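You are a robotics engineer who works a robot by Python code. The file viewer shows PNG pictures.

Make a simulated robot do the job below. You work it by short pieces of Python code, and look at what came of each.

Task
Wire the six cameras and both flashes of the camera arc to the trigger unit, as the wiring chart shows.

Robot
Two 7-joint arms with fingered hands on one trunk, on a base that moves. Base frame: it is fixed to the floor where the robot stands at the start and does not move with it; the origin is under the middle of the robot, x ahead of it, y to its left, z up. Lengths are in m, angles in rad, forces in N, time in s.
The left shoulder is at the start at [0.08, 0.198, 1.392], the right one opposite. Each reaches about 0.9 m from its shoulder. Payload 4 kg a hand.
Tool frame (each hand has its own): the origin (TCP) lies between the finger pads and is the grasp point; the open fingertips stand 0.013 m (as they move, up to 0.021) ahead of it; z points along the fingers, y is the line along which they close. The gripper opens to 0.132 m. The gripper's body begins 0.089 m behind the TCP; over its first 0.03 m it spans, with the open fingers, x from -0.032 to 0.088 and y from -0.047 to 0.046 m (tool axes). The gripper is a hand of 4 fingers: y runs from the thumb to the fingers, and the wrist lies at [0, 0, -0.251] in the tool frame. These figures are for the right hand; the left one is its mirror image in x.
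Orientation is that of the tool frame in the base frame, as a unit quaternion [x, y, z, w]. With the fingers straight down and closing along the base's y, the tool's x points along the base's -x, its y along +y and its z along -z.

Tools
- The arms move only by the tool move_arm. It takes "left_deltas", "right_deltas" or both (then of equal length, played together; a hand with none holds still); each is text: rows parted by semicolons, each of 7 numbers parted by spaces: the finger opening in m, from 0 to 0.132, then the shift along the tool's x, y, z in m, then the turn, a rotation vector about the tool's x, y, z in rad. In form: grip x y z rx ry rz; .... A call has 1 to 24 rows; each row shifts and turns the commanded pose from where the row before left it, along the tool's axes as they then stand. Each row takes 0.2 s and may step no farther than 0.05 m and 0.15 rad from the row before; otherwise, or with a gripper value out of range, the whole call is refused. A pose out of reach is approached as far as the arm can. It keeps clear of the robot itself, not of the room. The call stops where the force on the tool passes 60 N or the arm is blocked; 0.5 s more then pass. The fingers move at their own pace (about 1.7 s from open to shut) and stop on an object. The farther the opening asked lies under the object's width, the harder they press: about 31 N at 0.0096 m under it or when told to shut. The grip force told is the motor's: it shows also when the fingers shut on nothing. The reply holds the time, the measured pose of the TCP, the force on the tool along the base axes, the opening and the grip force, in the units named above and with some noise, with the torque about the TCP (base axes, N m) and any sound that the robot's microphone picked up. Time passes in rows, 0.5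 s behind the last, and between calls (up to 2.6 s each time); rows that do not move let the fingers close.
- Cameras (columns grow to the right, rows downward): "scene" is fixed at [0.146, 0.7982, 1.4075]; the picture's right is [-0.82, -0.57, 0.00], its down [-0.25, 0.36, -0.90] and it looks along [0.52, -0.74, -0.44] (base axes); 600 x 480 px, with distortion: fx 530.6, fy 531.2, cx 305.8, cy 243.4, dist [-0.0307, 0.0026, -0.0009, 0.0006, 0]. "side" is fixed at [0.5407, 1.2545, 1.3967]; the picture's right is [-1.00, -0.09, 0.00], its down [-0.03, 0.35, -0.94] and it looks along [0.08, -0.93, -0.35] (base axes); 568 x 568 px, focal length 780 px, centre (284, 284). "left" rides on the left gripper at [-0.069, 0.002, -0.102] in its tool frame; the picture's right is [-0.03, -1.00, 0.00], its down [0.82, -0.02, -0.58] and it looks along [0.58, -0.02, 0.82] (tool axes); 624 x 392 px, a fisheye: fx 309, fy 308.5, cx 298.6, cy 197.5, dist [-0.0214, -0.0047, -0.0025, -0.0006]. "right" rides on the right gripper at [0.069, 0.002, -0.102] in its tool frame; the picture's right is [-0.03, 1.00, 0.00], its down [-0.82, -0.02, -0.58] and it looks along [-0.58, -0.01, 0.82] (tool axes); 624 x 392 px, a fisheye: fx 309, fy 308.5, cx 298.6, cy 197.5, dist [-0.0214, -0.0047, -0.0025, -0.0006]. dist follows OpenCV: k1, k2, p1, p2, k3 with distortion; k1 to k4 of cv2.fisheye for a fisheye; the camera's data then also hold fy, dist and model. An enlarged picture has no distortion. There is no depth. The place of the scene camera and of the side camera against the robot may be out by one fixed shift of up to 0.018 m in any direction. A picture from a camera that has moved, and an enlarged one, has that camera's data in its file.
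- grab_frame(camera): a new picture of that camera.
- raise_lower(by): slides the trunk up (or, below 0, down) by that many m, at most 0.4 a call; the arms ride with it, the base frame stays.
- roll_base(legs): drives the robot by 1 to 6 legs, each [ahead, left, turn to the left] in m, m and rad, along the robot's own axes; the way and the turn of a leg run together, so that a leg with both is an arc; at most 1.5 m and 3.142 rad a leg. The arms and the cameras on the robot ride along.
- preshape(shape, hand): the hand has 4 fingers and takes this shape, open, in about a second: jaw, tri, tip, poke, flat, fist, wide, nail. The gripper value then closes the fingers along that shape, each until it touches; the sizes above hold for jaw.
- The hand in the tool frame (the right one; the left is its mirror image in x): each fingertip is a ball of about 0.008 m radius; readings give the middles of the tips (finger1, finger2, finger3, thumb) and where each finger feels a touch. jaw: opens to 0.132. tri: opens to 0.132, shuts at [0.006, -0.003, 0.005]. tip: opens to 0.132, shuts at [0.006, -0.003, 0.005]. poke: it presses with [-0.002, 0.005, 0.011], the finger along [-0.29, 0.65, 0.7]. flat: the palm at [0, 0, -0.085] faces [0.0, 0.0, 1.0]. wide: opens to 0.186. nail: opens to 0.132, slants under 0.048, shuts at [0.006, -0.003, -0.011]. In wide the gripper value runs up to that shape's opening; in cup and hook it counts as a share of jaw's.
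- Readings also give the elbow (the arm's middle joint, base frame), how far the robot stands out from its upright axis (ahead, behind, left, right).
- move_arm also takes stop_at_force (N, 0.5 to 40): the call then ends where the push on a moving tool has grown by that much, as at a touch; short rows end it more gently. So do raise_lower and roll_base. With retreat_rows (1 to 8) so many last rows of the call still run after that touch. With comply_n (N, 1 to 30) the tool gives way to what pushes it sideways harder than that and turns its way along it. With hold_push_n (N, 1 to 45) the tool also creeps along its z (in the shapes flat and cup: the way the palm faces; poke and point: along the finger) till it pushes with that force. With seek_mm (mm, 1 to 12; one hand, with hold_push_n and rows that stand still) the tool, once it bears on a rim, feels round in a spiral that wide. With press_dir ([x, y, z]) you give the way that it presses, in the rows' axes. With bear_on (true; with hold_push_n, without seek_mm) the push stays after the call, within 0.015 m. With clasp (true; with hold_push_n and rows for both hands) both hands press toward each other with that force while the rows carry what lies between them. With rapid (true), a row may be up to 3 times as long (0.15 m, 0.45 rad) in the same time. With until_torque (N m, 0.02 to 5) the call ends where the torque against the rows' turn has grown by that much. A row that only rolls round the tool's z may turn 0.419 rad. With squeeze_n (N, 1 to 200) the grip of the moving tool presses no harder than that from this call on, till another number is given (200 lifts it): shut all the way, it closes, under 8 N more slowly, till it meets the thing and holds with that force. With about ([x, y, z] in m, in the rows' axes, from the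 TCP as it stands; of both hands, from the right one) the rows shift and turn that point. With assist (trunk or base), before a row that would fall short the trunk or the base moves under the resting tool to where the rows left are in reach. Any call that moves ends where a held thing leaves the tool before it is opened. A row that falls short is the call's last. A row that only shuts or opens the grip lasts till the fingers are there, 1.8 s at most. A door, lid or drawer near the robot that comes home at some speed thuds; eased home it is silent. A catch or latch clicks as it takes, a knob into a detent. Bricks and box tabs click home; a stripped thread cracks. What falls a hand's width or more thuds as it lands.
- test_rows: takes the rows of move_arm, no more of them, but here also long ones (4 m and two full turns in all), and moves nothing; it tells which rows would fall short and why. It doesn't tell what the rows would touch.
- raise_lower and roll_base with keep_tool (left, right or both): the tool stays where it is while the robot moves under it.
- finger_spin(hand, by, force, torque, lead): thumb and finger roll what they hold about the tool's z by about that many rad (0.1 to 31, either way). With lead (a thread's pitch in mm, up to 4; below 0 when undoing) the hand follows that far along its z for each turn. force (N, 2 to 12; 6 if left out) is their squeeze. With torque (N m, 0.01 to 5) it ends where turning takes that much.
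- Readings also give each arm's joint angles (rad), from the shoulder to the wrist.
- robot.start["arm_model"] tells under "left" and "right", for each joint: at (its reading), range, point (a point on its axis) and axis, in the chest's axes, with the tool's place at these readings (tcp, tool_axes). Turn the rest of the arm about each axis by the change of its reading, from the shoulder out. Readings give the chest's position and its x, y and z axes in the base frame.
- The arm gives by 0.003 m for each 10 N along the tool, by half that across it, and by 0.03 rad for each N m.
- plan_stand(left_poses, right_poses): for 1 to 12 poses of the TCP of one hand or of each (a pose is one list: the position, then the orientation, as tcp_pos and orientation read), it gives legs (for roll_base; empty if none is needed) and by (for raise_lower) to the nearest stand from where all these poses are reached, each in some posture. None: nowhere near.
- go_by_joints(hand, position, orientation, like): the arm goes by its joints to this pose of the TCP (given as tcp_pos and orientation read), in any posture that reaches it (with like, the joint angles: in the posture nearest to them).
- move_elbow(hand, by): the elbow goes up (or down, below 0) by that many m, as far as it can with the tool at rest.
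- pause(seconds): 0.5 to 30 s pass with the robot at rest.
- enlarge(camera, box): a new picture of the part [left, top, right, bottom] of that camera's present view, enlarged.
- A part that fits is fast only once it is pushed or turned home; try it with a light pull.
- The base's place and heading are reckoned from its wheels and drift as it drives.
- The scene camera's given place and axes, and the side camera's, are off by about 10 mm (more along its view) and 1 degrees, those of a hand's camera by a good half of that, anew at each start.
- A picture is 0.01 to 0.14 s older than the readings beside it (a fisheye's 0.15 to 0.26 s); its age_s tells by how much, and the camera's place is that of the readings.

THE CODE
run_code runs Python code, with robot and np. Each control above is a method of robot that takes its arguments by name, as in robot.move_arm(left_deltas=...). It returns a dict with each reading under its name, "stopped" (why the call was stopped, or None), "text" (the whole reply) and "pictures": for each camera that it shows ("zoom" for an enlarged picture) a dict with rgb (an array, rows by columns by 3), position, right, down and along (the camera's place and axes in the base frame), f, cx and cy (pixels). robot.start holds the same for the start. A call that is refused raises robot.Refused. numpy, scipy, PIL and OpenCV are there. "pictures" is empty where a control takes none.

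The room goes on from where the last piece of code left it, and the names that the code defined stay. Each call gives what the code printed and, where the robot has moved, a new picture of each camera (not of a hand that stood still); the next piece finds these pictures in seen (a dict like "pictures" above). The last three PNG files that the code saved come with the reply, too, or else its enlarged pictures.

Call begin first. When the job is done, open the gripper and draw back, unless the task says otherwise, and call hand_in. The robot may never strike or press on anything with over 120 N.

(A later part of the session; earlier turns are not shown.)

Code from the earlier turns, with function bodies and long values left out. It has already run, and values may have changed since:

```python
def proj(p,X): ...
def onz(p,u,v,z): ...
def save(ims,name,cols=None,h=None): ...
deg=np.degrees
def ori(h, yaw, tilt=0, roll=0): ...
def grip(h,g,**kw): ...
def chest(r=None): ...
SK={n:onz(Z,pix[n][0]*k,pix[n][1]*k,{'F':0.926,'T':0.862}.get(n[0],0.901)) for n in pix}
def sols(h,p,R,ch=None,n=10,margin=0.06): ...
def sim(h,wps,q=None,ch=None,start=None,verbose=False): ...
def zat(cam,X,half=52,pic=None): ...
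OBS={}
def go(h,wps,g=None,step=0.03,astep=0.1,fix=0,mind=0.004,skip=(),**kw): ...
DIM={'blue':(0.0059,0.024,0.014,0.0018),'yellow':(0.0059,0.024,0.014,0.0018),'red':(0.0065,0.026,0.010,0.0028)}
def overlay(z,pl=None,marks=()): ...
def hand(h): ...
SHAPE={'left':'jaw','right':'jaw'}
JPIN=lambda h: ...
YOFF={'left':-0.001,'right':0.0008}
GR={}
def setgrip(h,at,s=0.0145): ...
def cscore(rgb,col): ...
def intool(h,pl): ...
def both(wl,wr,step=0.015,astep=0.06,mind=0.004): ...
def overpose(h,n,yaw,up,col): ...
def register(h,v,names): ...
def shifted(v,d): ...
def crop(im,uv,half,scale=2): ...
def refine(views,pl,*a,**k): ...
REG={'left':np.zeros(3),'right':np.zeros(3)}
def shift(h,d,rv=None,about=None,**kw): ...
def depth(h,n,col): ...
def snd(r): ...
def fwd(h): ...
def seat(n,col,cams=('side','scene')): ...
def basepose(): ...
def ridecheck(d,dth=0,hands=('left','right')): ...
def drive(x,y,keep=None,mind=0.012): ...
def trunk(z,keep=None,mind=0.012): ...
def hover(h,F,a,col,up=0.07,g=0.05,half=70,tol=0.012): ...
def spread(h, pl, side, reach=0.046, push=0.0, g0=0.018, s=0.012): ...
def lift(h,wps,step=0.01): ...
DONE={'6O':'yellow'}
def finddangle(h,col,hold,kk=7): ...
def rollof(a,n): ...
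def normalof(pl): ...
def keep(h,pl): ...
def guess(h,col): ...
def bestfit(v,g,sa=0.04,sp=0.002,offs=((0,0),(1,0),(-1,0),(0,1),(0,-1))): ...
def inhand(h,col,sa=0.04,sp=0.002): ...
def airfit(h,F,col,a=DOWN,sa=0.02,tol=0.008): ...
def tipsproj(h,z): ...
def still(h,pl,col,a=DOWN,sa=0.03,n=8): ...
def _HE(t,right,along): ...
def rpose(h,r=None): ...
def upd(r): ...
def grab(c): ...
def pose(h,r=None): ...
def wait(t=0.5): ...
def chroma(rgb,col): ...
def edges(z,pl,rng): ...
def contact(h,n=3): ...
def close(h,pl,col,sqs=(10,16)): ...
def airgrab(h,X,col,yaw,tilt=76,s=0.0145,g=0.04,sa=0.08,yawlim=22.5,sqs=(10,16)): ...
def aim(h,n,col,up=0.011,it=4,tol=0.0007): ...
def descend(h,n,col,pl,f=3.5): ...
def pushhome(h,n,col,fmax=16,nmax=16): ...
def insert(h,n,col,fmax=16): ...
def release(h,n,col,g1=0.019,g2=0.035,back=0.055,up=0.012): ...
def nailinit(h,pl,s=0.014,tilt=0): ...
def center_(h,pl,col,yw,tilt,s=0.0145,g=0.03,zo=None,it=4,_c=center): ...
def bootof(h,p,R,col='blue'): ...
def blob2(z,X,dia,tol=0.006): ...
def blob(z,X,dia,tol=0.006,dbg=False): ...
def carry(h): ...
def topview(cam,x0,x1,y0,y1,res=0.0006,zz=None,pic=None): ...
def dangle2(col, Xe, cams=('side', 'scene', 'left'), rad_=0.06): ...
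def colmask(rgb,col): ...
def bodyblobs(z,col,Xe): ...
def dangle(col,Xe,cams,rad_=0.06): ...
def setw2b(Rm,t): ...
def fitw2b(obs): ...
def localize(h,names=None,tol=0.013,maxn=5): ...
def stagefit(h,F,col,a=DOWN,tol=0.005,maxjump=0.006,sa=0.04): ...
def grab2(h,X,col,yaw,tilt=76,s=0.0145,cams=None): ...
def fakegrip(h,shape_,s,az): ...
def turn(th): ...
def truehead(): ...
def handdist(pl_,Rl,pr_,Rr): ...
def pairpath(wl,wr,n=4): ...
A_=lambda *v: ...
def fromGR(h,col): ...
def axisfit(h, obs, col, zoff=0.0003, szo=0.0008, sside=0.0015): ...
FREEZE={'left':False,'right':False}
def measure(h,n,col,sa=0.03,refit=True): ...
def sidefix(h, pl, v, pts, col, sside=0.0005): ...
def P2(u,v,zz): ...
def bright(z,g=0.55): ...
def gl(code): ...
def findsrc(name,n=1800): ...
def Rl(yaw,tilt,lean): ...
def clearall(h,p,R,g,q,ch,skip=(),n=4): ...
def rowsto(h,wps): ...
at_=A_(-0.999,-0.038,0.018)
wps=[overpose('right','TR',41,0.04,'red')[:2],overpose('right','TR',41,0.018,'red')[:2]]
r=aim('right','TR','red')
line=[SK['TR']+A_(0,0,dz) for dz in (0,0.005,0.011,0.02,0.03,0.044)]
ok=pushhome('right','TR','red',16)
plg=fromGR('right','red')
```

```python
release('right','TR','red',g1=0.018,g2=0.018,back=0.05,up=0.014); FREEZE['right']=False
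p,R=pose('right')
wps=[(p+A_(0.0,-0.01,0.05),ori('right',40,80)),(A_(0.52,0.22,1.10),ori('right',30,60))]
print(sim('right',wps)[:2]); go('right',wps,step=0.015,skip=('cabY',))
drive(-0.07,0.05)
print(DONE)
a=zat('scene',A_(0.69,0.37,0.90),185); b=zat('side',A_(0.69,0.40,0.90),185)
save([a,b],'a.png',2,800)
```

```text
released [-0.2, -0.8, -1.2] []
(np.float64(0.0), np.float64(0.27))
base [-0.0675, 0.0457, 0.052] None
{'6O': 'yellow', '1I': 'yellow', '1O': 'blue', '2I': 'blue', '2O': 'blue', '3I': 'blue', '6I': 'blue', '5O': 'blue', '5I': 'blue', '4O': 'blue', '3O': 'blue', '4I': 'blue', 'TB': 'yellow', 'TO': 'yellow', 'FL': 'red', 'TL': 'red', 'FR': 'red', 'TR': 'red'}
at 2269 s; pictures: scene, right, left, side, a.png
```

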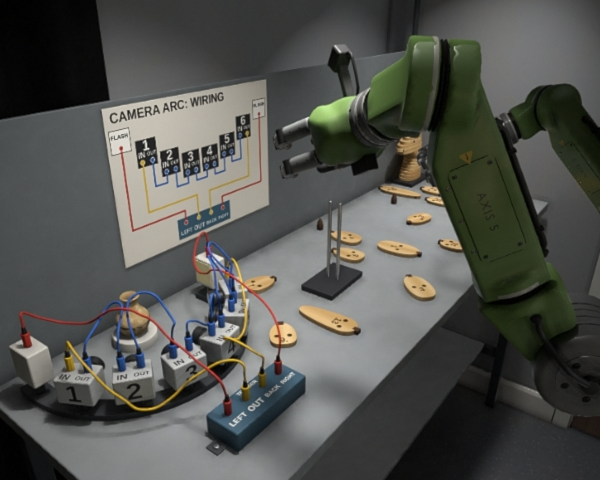

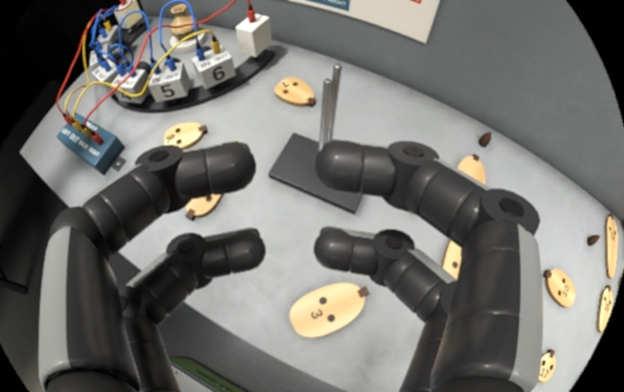

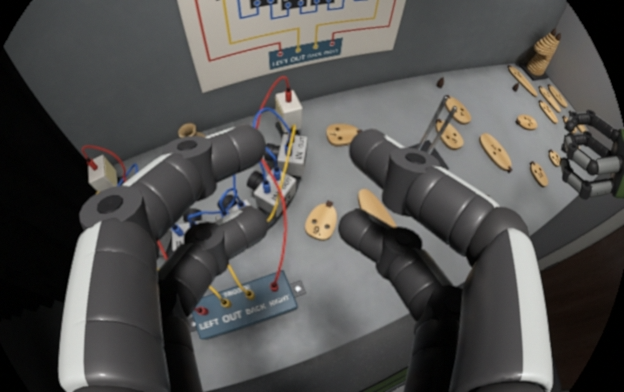

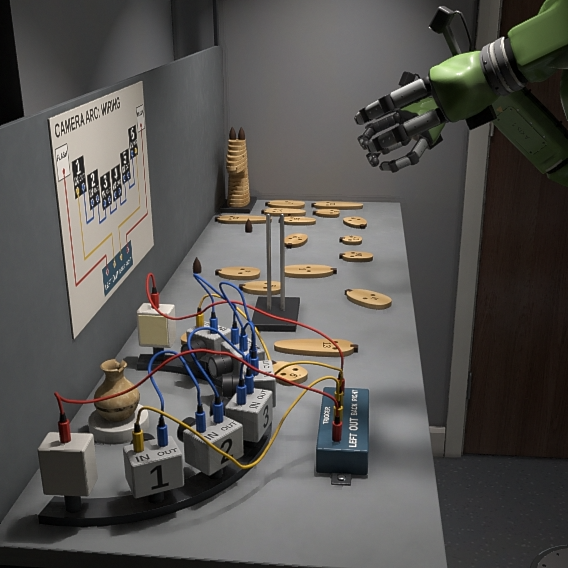

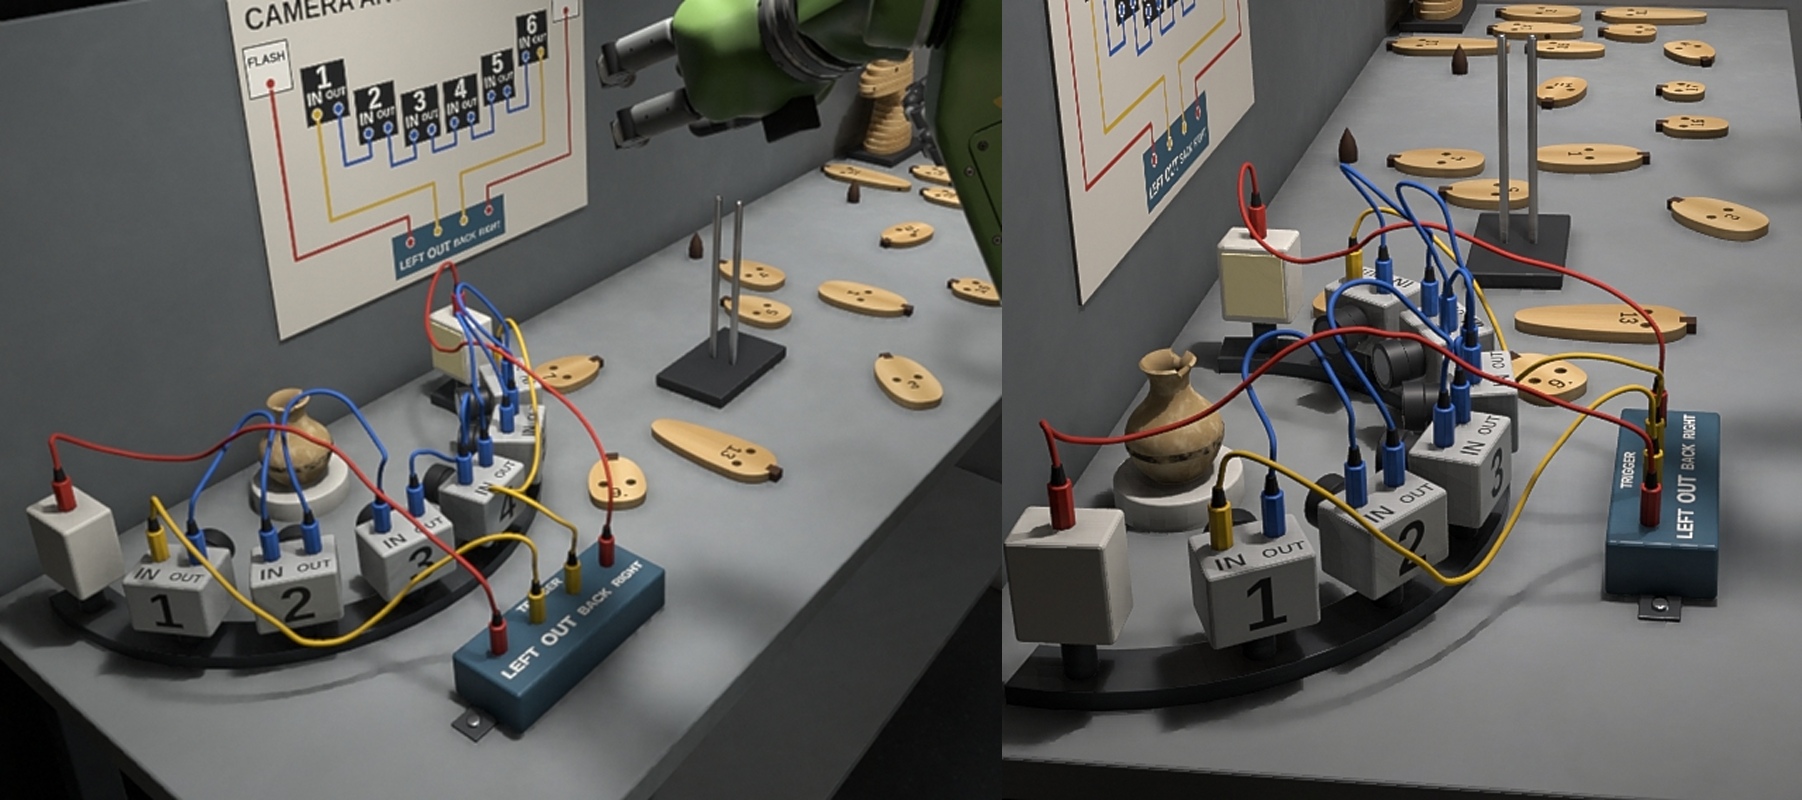

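```python
wait(5)
findsrc('seat')
order=['FL','1I','1O','2I','2O','3I','3O','4I','4O','5I','5O','6I','6O','FR','TL','TO','TB','TR']
import cv2
def tile(n,cam):
    col=DONE[n]; pl_={'F':SK[n].copy(),'a':A_(0,0,-1.),'col':col,'roll':None,'tip':SK[n]-A_(0,0,0.009)}
    X=SK[n]+A_(0,0,0.012); z=zat(cam,X,26)
    im=np.ascontiguousarray(z['rgb']).copy(); im=(255*(im/255.)**0.75).astype(np.uint8)
    u=np.array(proj(z,X))[:2]; hh=int(np.linalg.norm(np.array(proj(z,X+A_(0,0,0.026)))[:2]-u)*1.05)
    rr=DIM[col][0]*1.04; an=np.arange(24)*np.pi/12
    pts=np.array([np.array(proj(z,SK[n]+A_(rr*np.cos(a_),rr*np.sin(a_),0)))[:2] for a_ in an])
    for q_ in pts: cv2.circle(im,(int(round(q_[0])),int(round(q_[1]))),1,(0,255,0),-1)
    im=cv2.getRectSubPix(im,(2*hh,2*hh),(float(u[0]),float(u[1]))); im=cv2.resize(im,(300,300),interpolation=cv2.INTER_CUBIC)
    cv2.putText(im,n,(5,22),cv2.FONT_HERSHEY_SIMPLEX,0.7,(255,255,255),2); return im
save([tile(n,'side') for n in order],'a.png',6,300)
save([tile(n,'scene') for n in order],'b.png',6,300)
```

```text
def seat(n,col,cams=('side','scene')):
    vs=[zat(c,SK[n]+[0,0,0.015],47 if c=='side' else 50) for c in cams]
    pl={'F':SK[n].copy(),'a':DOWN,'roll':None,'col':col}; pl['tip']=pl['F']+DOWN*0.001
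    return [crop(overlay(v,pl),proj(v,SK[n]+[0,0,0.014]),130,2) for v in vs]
at 2274 s; pictures: scene, left, side, a.png, b.png
```

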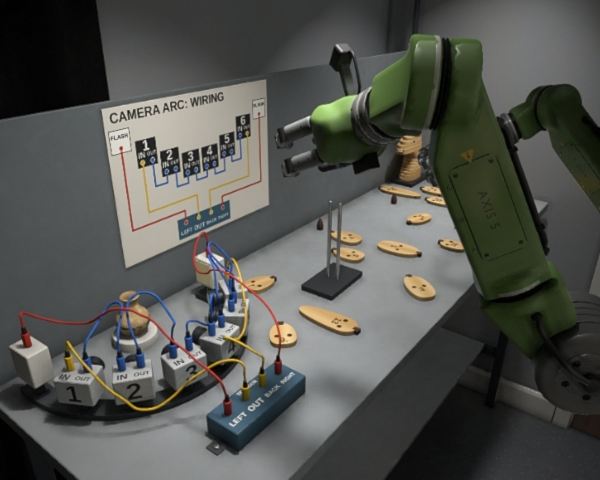

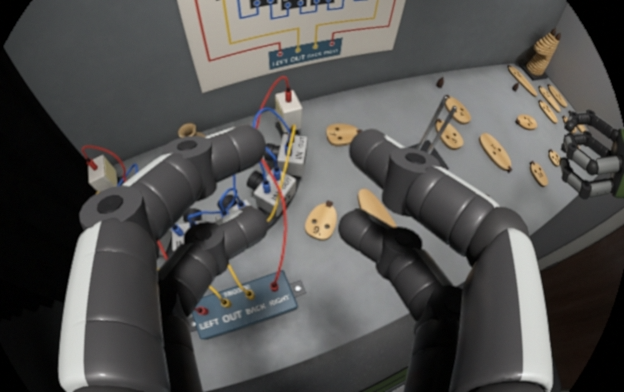

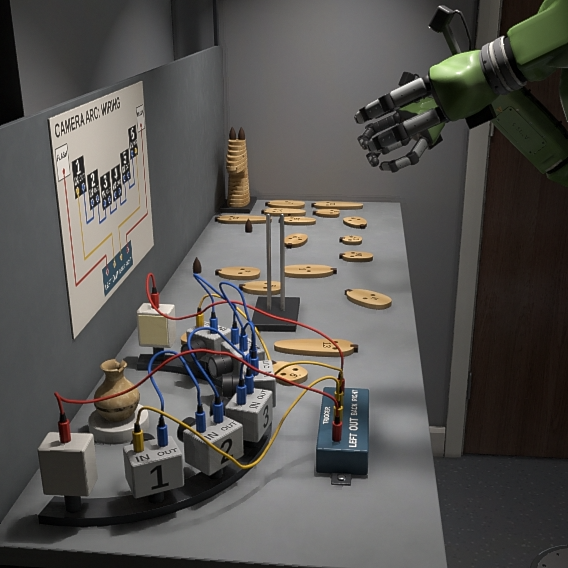

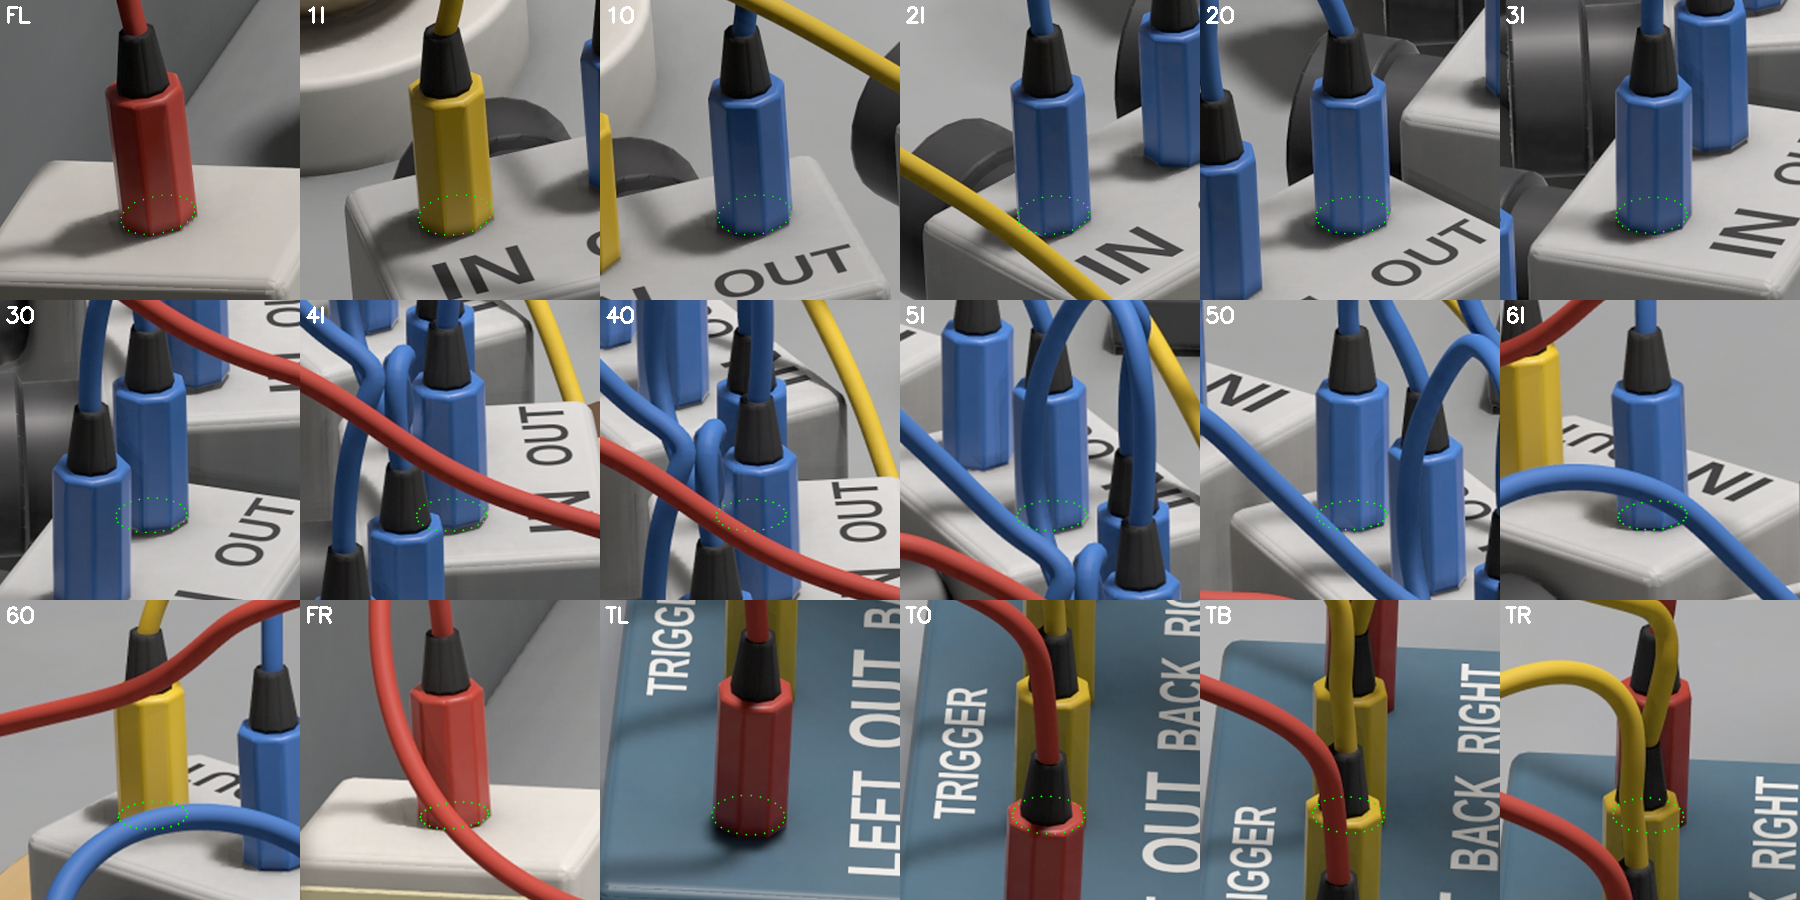

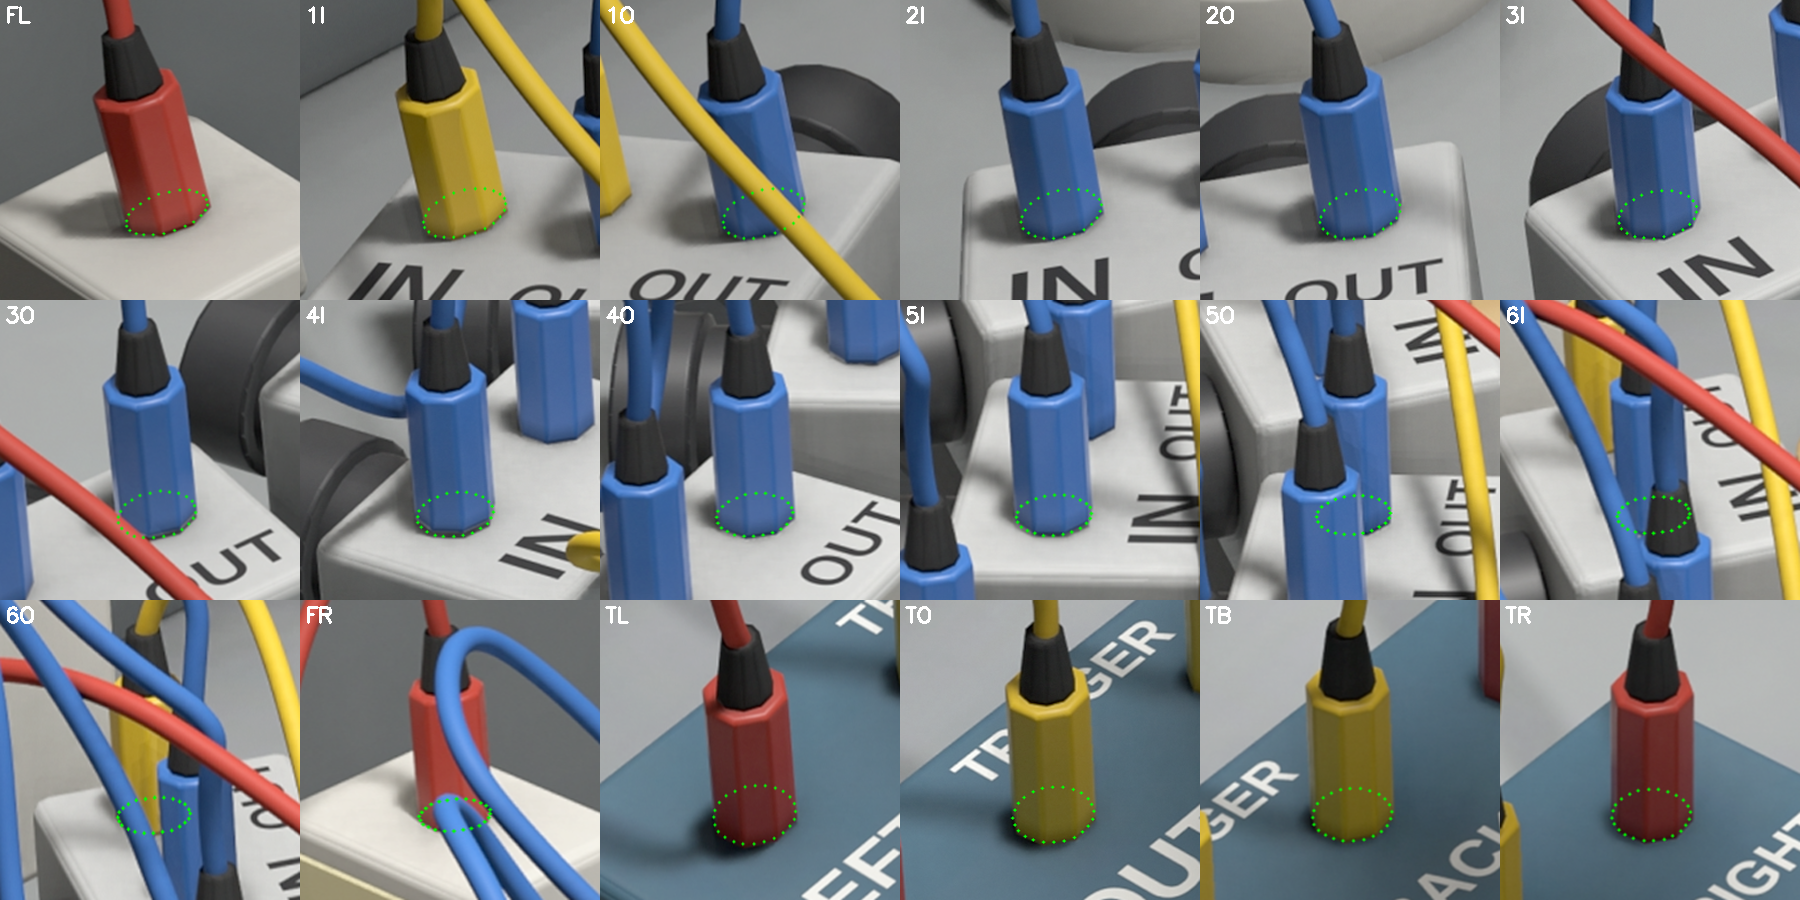

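```python
def foot(n,cam,hm=0.011,sz=430):
    X=SK[n]+A_(0,0,0.003); z=zat(cam,X,20)
    im=np.ascontiguousarray(z['rgb']).copy()
    u=np.array(proj(z,X))[:2]; hh=int(np.linalg.norm(np.array(proj(z,X+np.array(z['right'])*hm))[:2]-u))
    im=cv2.getRectSubPix(im,(2*hh,2*hh),(float(u[0]),float(u[1]))); im=cv2.resize(im,(sz,sz),interpolation=cv2.INTER_CUBIC)
    cv2.putText(im,n+' '+cam,(5,22),cv2.FONT_HERSHEY_SIMPLEX,0.7,(255,255,0),2); return im
save([foot(n,c) for c in ('scene','side') for n in ('3I','3O','4I','4O')],'a.png',4,430)
```

```text
at 2274 s; pictures: a.png
```

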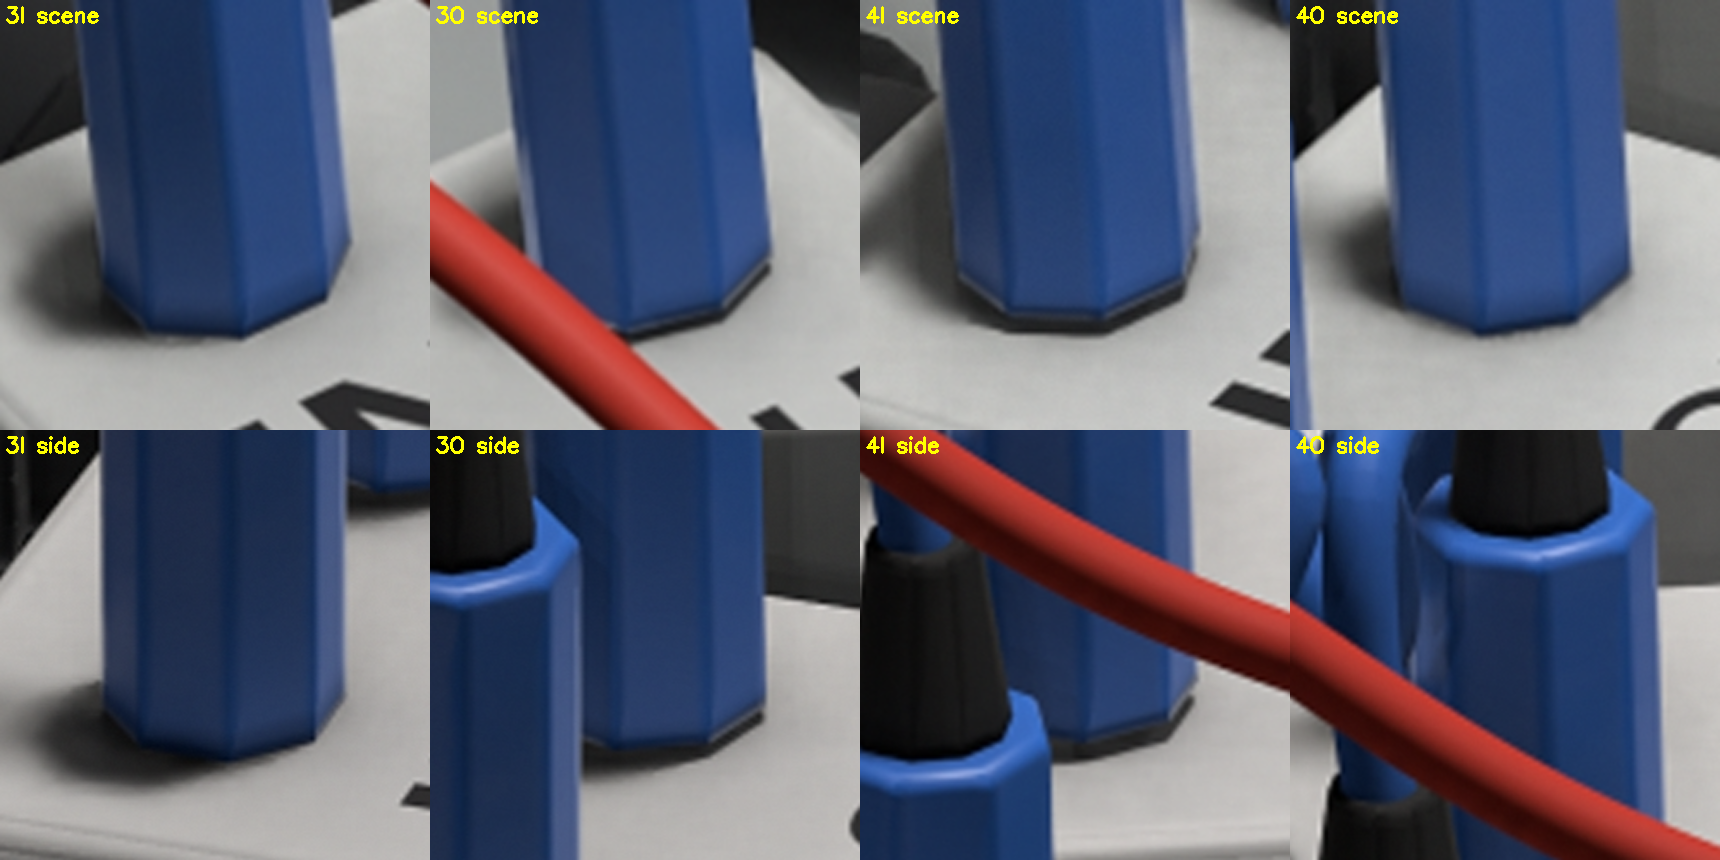

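```python
ns=['FL','1I','1O','2I','2O','5I','5O','6I','6O','FR','TL','TO','TB','TR']
save([foot(n,'scene',sz=255) for n in ns]+[foot(n,'side',sz=255) for n in ns],'a.png',7,255)
print({n:SK[n].round(4) for n in ('3I','3O','4I','4O')})
```

```text
{'3I': array([0.6585, 0.436 , 0.8993]), '3O': array([0.6533, 0.4084, 0.8993]), '4I': array([0.6544, 0.3589, 0.8993]), '4O': array([0.6609, 0.3317, 0.8993])}
at 2274 s; pictures: a.png
```

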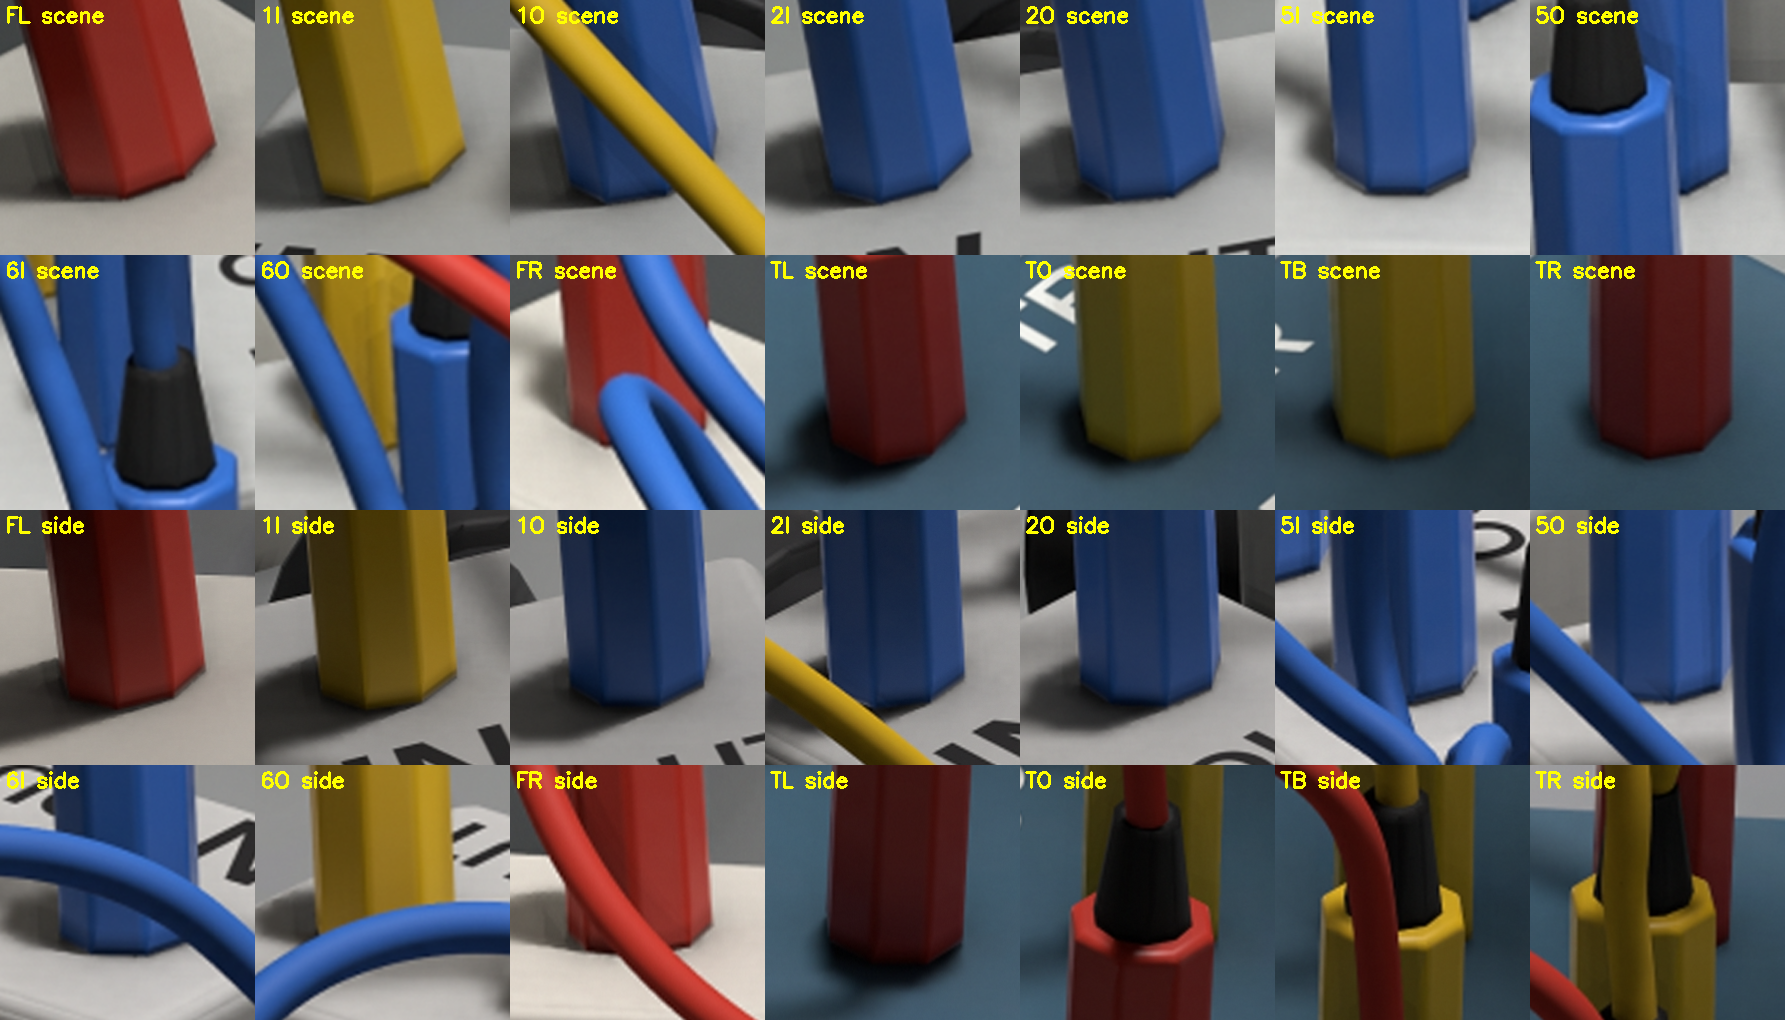

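```python
b=basepose()
wr=[(A_(b[0]+0.58,b[1]-0.22,1.21),ori('right',26,62))]
print(sim('right',wr)[:2]); go('right',wr,step=0.025)
drive(0.05,0.20); grip('left',0.08)
wl=[(A_(0.635,0.385,1.12),ori('left',-12,35))]
print(sim('left',wl)[:2]); go('left',wl,step=0.02); wait(0.5)
Xc=(SK['3O']+SK['4I'])/2+A_(0,0,0.03)
zl=zat('left',Xc,110); zc=zat('scene',Xc,60); zs_=zat('side',Xc,70); zr=zat('right',Xc,60)
mk=[SK[n]+A_(0,0,0.034) for n in ('3I','3O','4I','4O')]
save([overlay(zl,None,mk),overlay(zr,None,mk),overlay(zc,None,mk),overlay(zs_,None,mk)],'a.png',2,640)
```

```text
(np.float64(0.0), np.float64(0.07))
base [0.0516, 0.2028, 0.052] None
(np.float64(0.0), np.float64(0.12))
at 2282 s; pictures: scene, right, left, side, a.png
```

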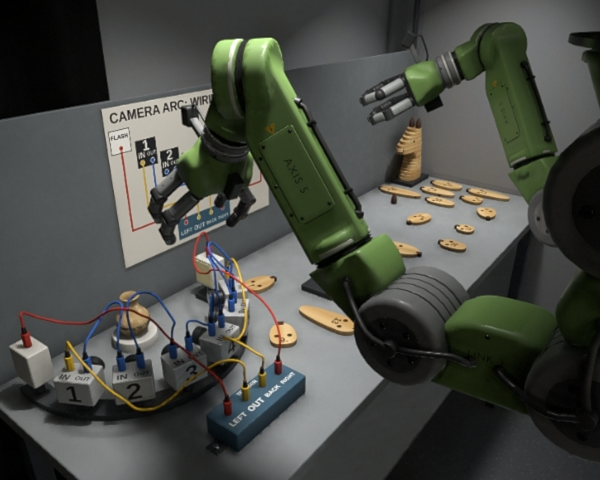

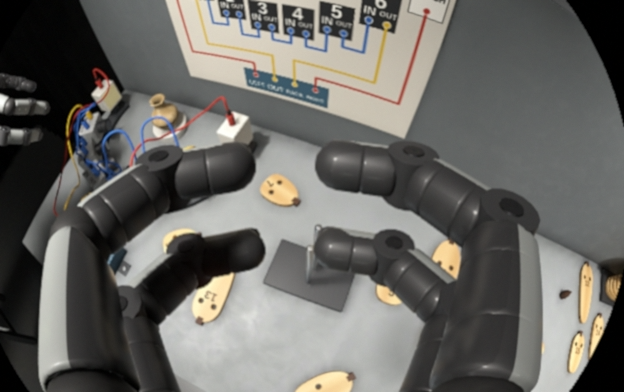

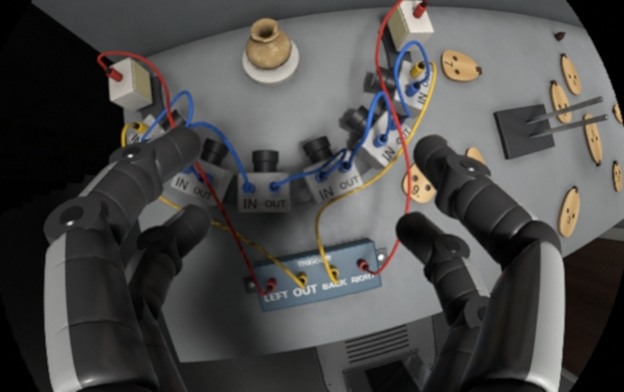

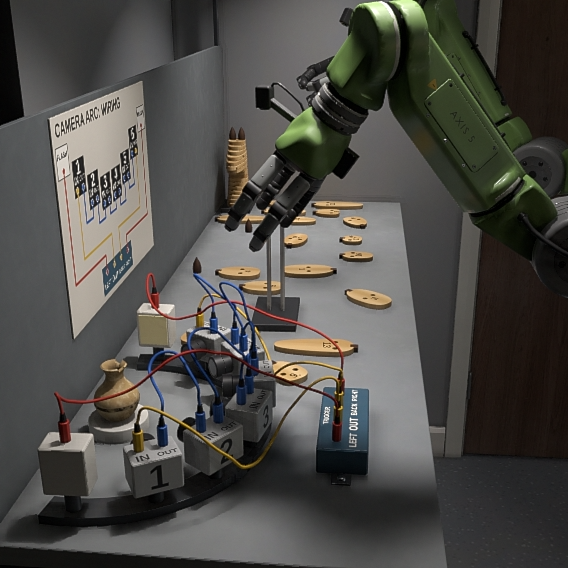

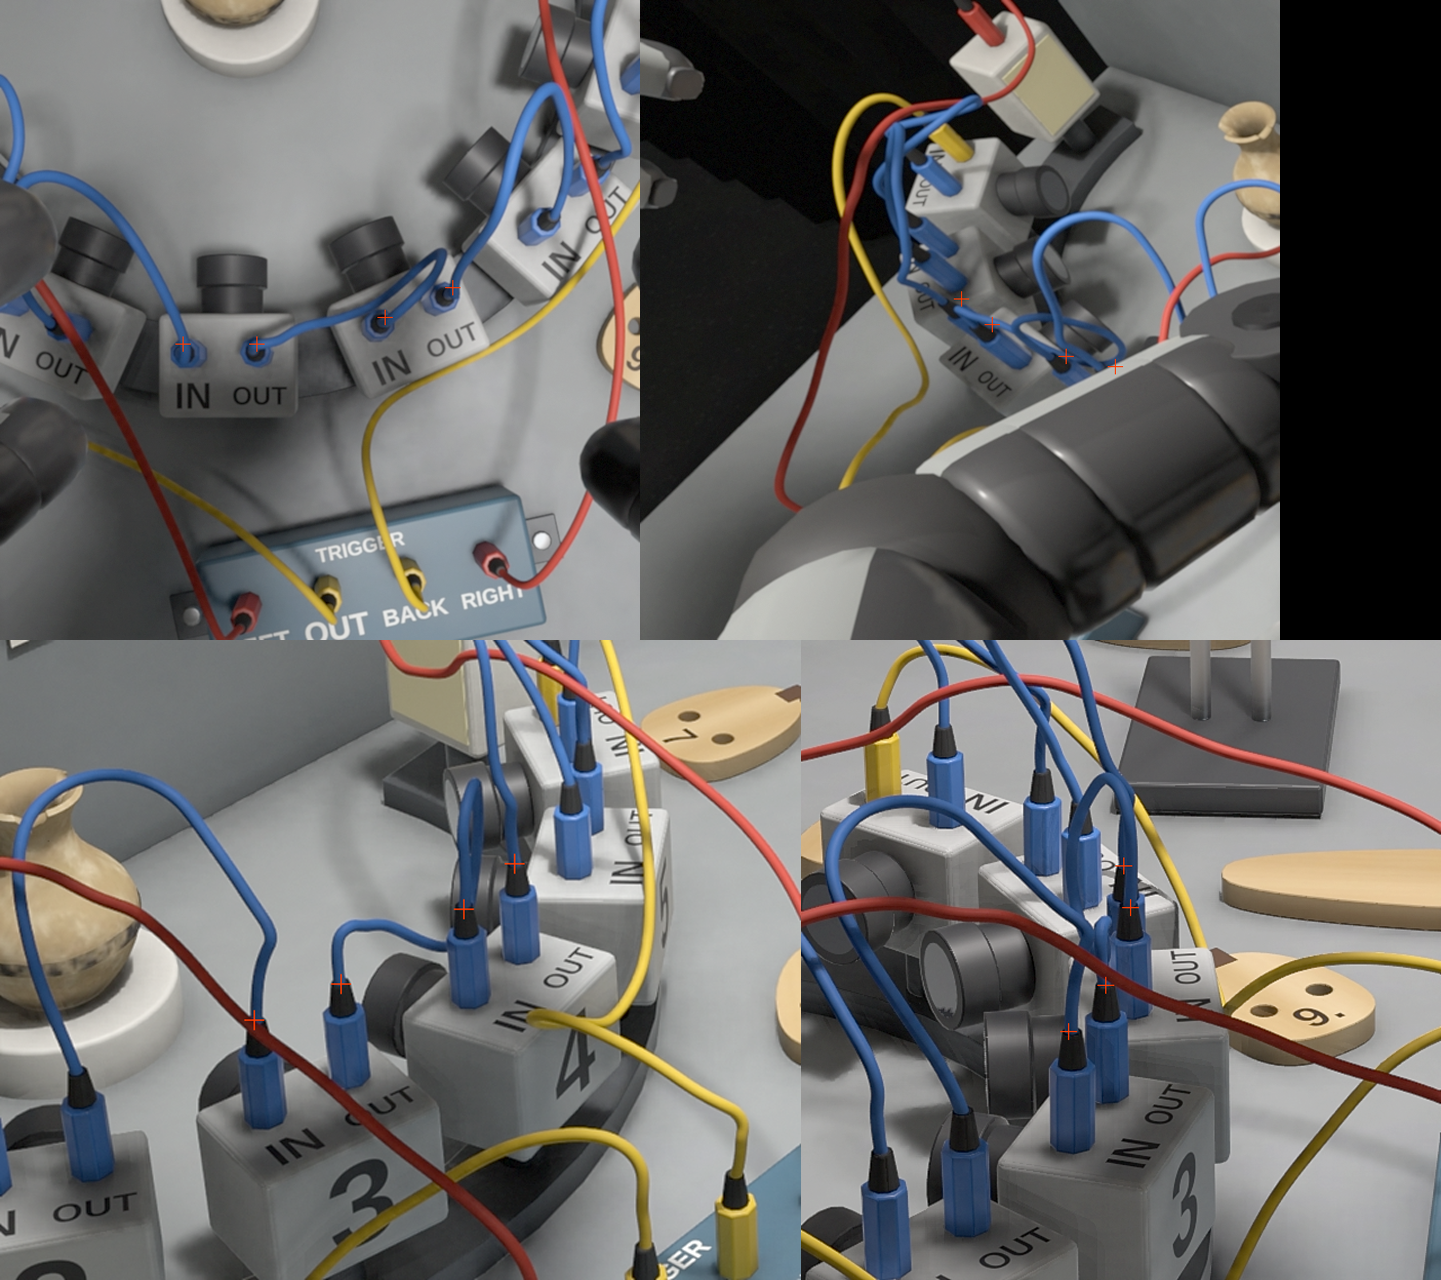

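```python
zl=zat('left',Xc,52); zc=zat('scene',Xc,40); zs_=zat('side',Xc,47)
mk=[SK[n]+A_(0,0,0.024) for n in ('3I','3O','4I','4O')]
save([overlay(zl,None,mk),overlay(zc,None,mk)],'a.png',2,900)
```

```text
at 2282 s; pictures: none, as the robot has not moved
```

```python
save([overlay(zl,None,mk),overlay(zc,None,mk)],'c.png',2,780); print(zl['rgb'].shape,zc['rgb'].shape)
```

```text
(624, 624, 3) (479, 600, 3)
at 2282 s; pictures: c.png
```

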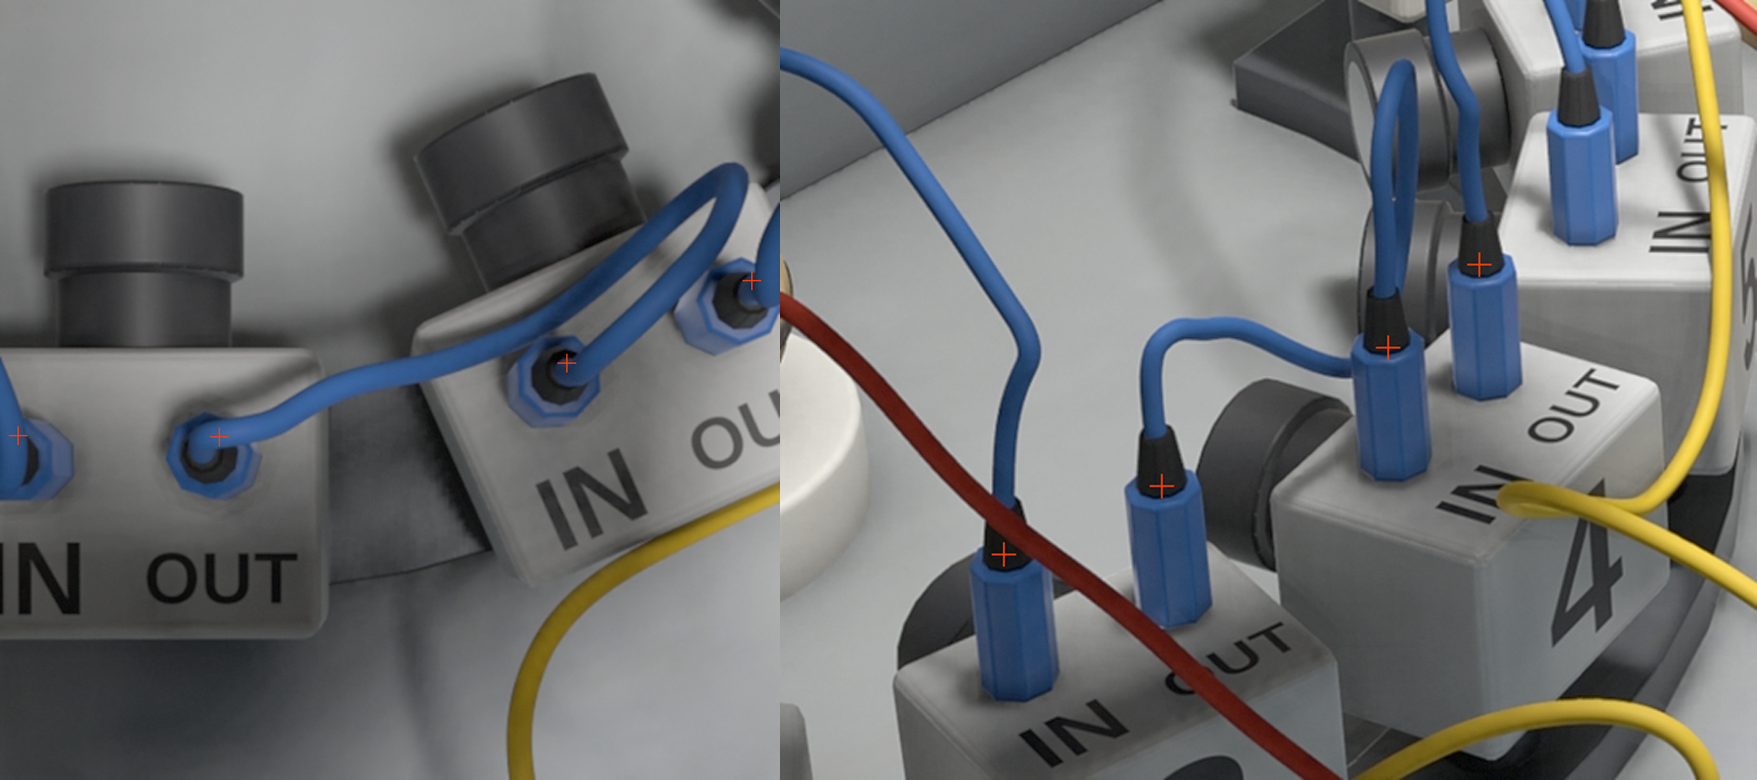

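```python
o3=onz(zl,208/1.25,455/1.25,SK['3O'][2]+0.025); o4=onz(zl,558/1.25,377/1.25,SK['4I'][2]+0.025)
print((o3-SK['3O'])*1000,(o4-SK['4I'])*1000)
Rm,t_,res=fitw2b({'3O':o3,'4I':o4}); setw2b(Rm,t_); print(deg(np.arctan2(Rm[1,0],Rm[0,0])),res)
cabs=tuple(k_ for k_ in OBS if k_.startswith('cab'))
def presspose(h,n,yaw,tilt,up=0.0):
    R=ori(h,yaw,tilt); pin=np.array(JPIN(h))+[0,YOFF[h],0]
    return SK[n]+A_(0,0,0.025+0.0065+up)-R@pin,R
print(JPIN('left'),YOFF)
for h,n,yaw in (('left','3O',-88),('right','4I',92)):
  SH=SHAPE[h]; SHAPE[h]='jaw'
  for tilt in (15,25):
    p,R=presspose(h,n,yaw,tilt); s=sols(h,p,R)
    print(h,tilt,p.round(3),[(q.round(2).tolist(),clearall(h,p,R,0.012,q,chest(),skip=cabs+('plug'+n,'boot'+n),n=3)) for q in s[:1]])
  SHAPE[h]=SH
wl=[(A_(0.645,0.39,1.10),ori('left',-50,28)),presspose('left','3O',-88,22,0.09),presspose('left','3O',-88,22,0.0)]
print(sim('left',wl,verbose=True)[:2],robot.test_rows(left_deltas=rowsto('left',wl))['text'][:100])
```

```text
[-2.3892  1.8454 25.    ] [-1.8612  1.6453 25.    ]
3.127519689293651 [0.0002 0.0002]
[0.018 0.    0.005] {'left': -0.0007, 'right': 0}
left 15 [0.652 0.394 0.94 ] [([0.05, 0.38, 1.05, 0.38, 1.11, -2.3, 0.84], [(0.0075, 'boot4I', 26), (0.0126, 'plug4I', 26), (0.0156, 'plug3I', 13)])]
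left 25 [0.652 0.396 0.943] [([0.13, 0.4, 1.0, 0.38, 1.29, -2.3, 0.8], [(0.0111, 'boot4I', 26), (0.0156, 'plug3I', 13), (0.0171, 'boot3I', 14)])]
right 15 [0.652 0.377 0.94 ] [([-0.47, 0.81, 0.51, 0.42, 0.88, -1.97, 1.17], [(0.008, 'boot3O', 39), (0.0128, 'plug3O', 39), (0.0155, 'plug4O', 13)])]
right 25 [0.652 0.375 0.943] [([-0.41, 0.65, 0.68, 0.42, 1.0, -1.9, 1.07], [(0.0115, 'boot3O', 39), (0.0155, 'plug4O', 13), (0.017, 'boot4O', 14)])]
   0.0 [ 0.11  0.18  1.41  0.64  1.43 -2.5   1.74]
   0.0 [ 0.1   0.49  1.14  0.33  1.47 -2.59  1.09]
   0.0 [ 0.1   0.4   0.95  0.49  1.28 -2.36  0.87]
(np.float64(0.0), np.float64(0.1)) every row is in reach
left fingertips at the last pose, as now bent (base frame): [[0.698, 0.377, 0.
at 2282 s; pictures: scene, side
```

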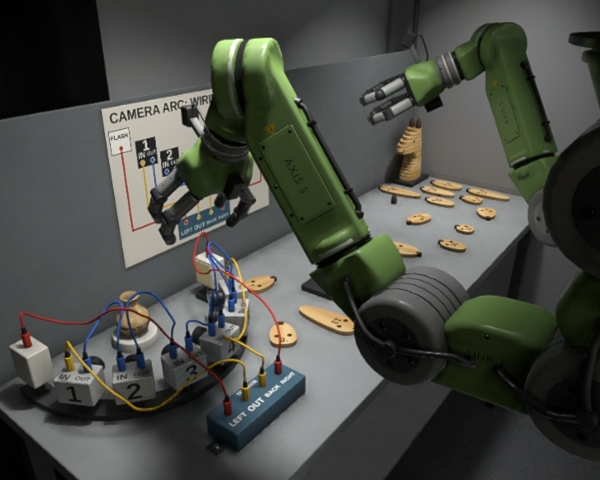

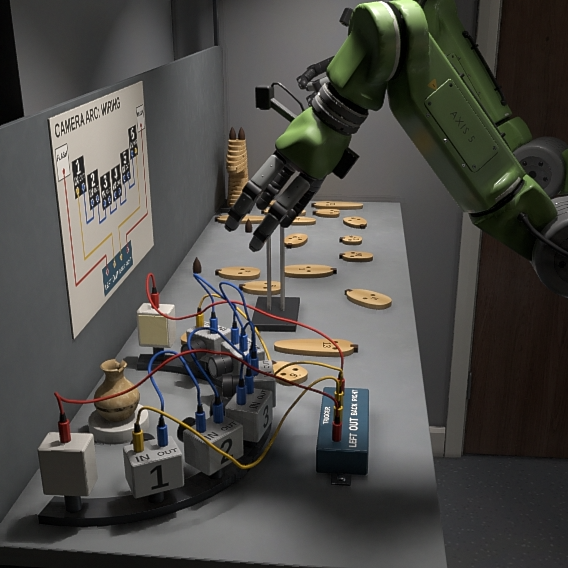

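```python
grip('left',0.02)
wl=[(A_(0.645,0.39,1.10),ori('left',-50,28)),presspose('left','3O',-88,18,0.10)]
go('left',wl,step=0.02,skip=cabs)
go('left',[presspose('left','3O',-88,18,0.03)],step=0.008,skip=cabs,fix=2); wait(0.5); hand('left')
X=SK['3O']+A_(0,0,0.025); zl=zat('left',X,60)
save([overlay(bright(zl,0.7),None,[X]),zat('scene',X+A_(0,0,0.03),70),zat('side',X+A_(0,0,0.03),80)],'a.png',3,560)
```

```text
left w 0.0191 f 0.1 tips [[0.0183, 0.0179, 0.0049], [0.0188, -0.0177, 0.0053]] touch None F [0.01, 0.09, -0.18]
at 2291 s; pictures: scene, left, side, a.png
```

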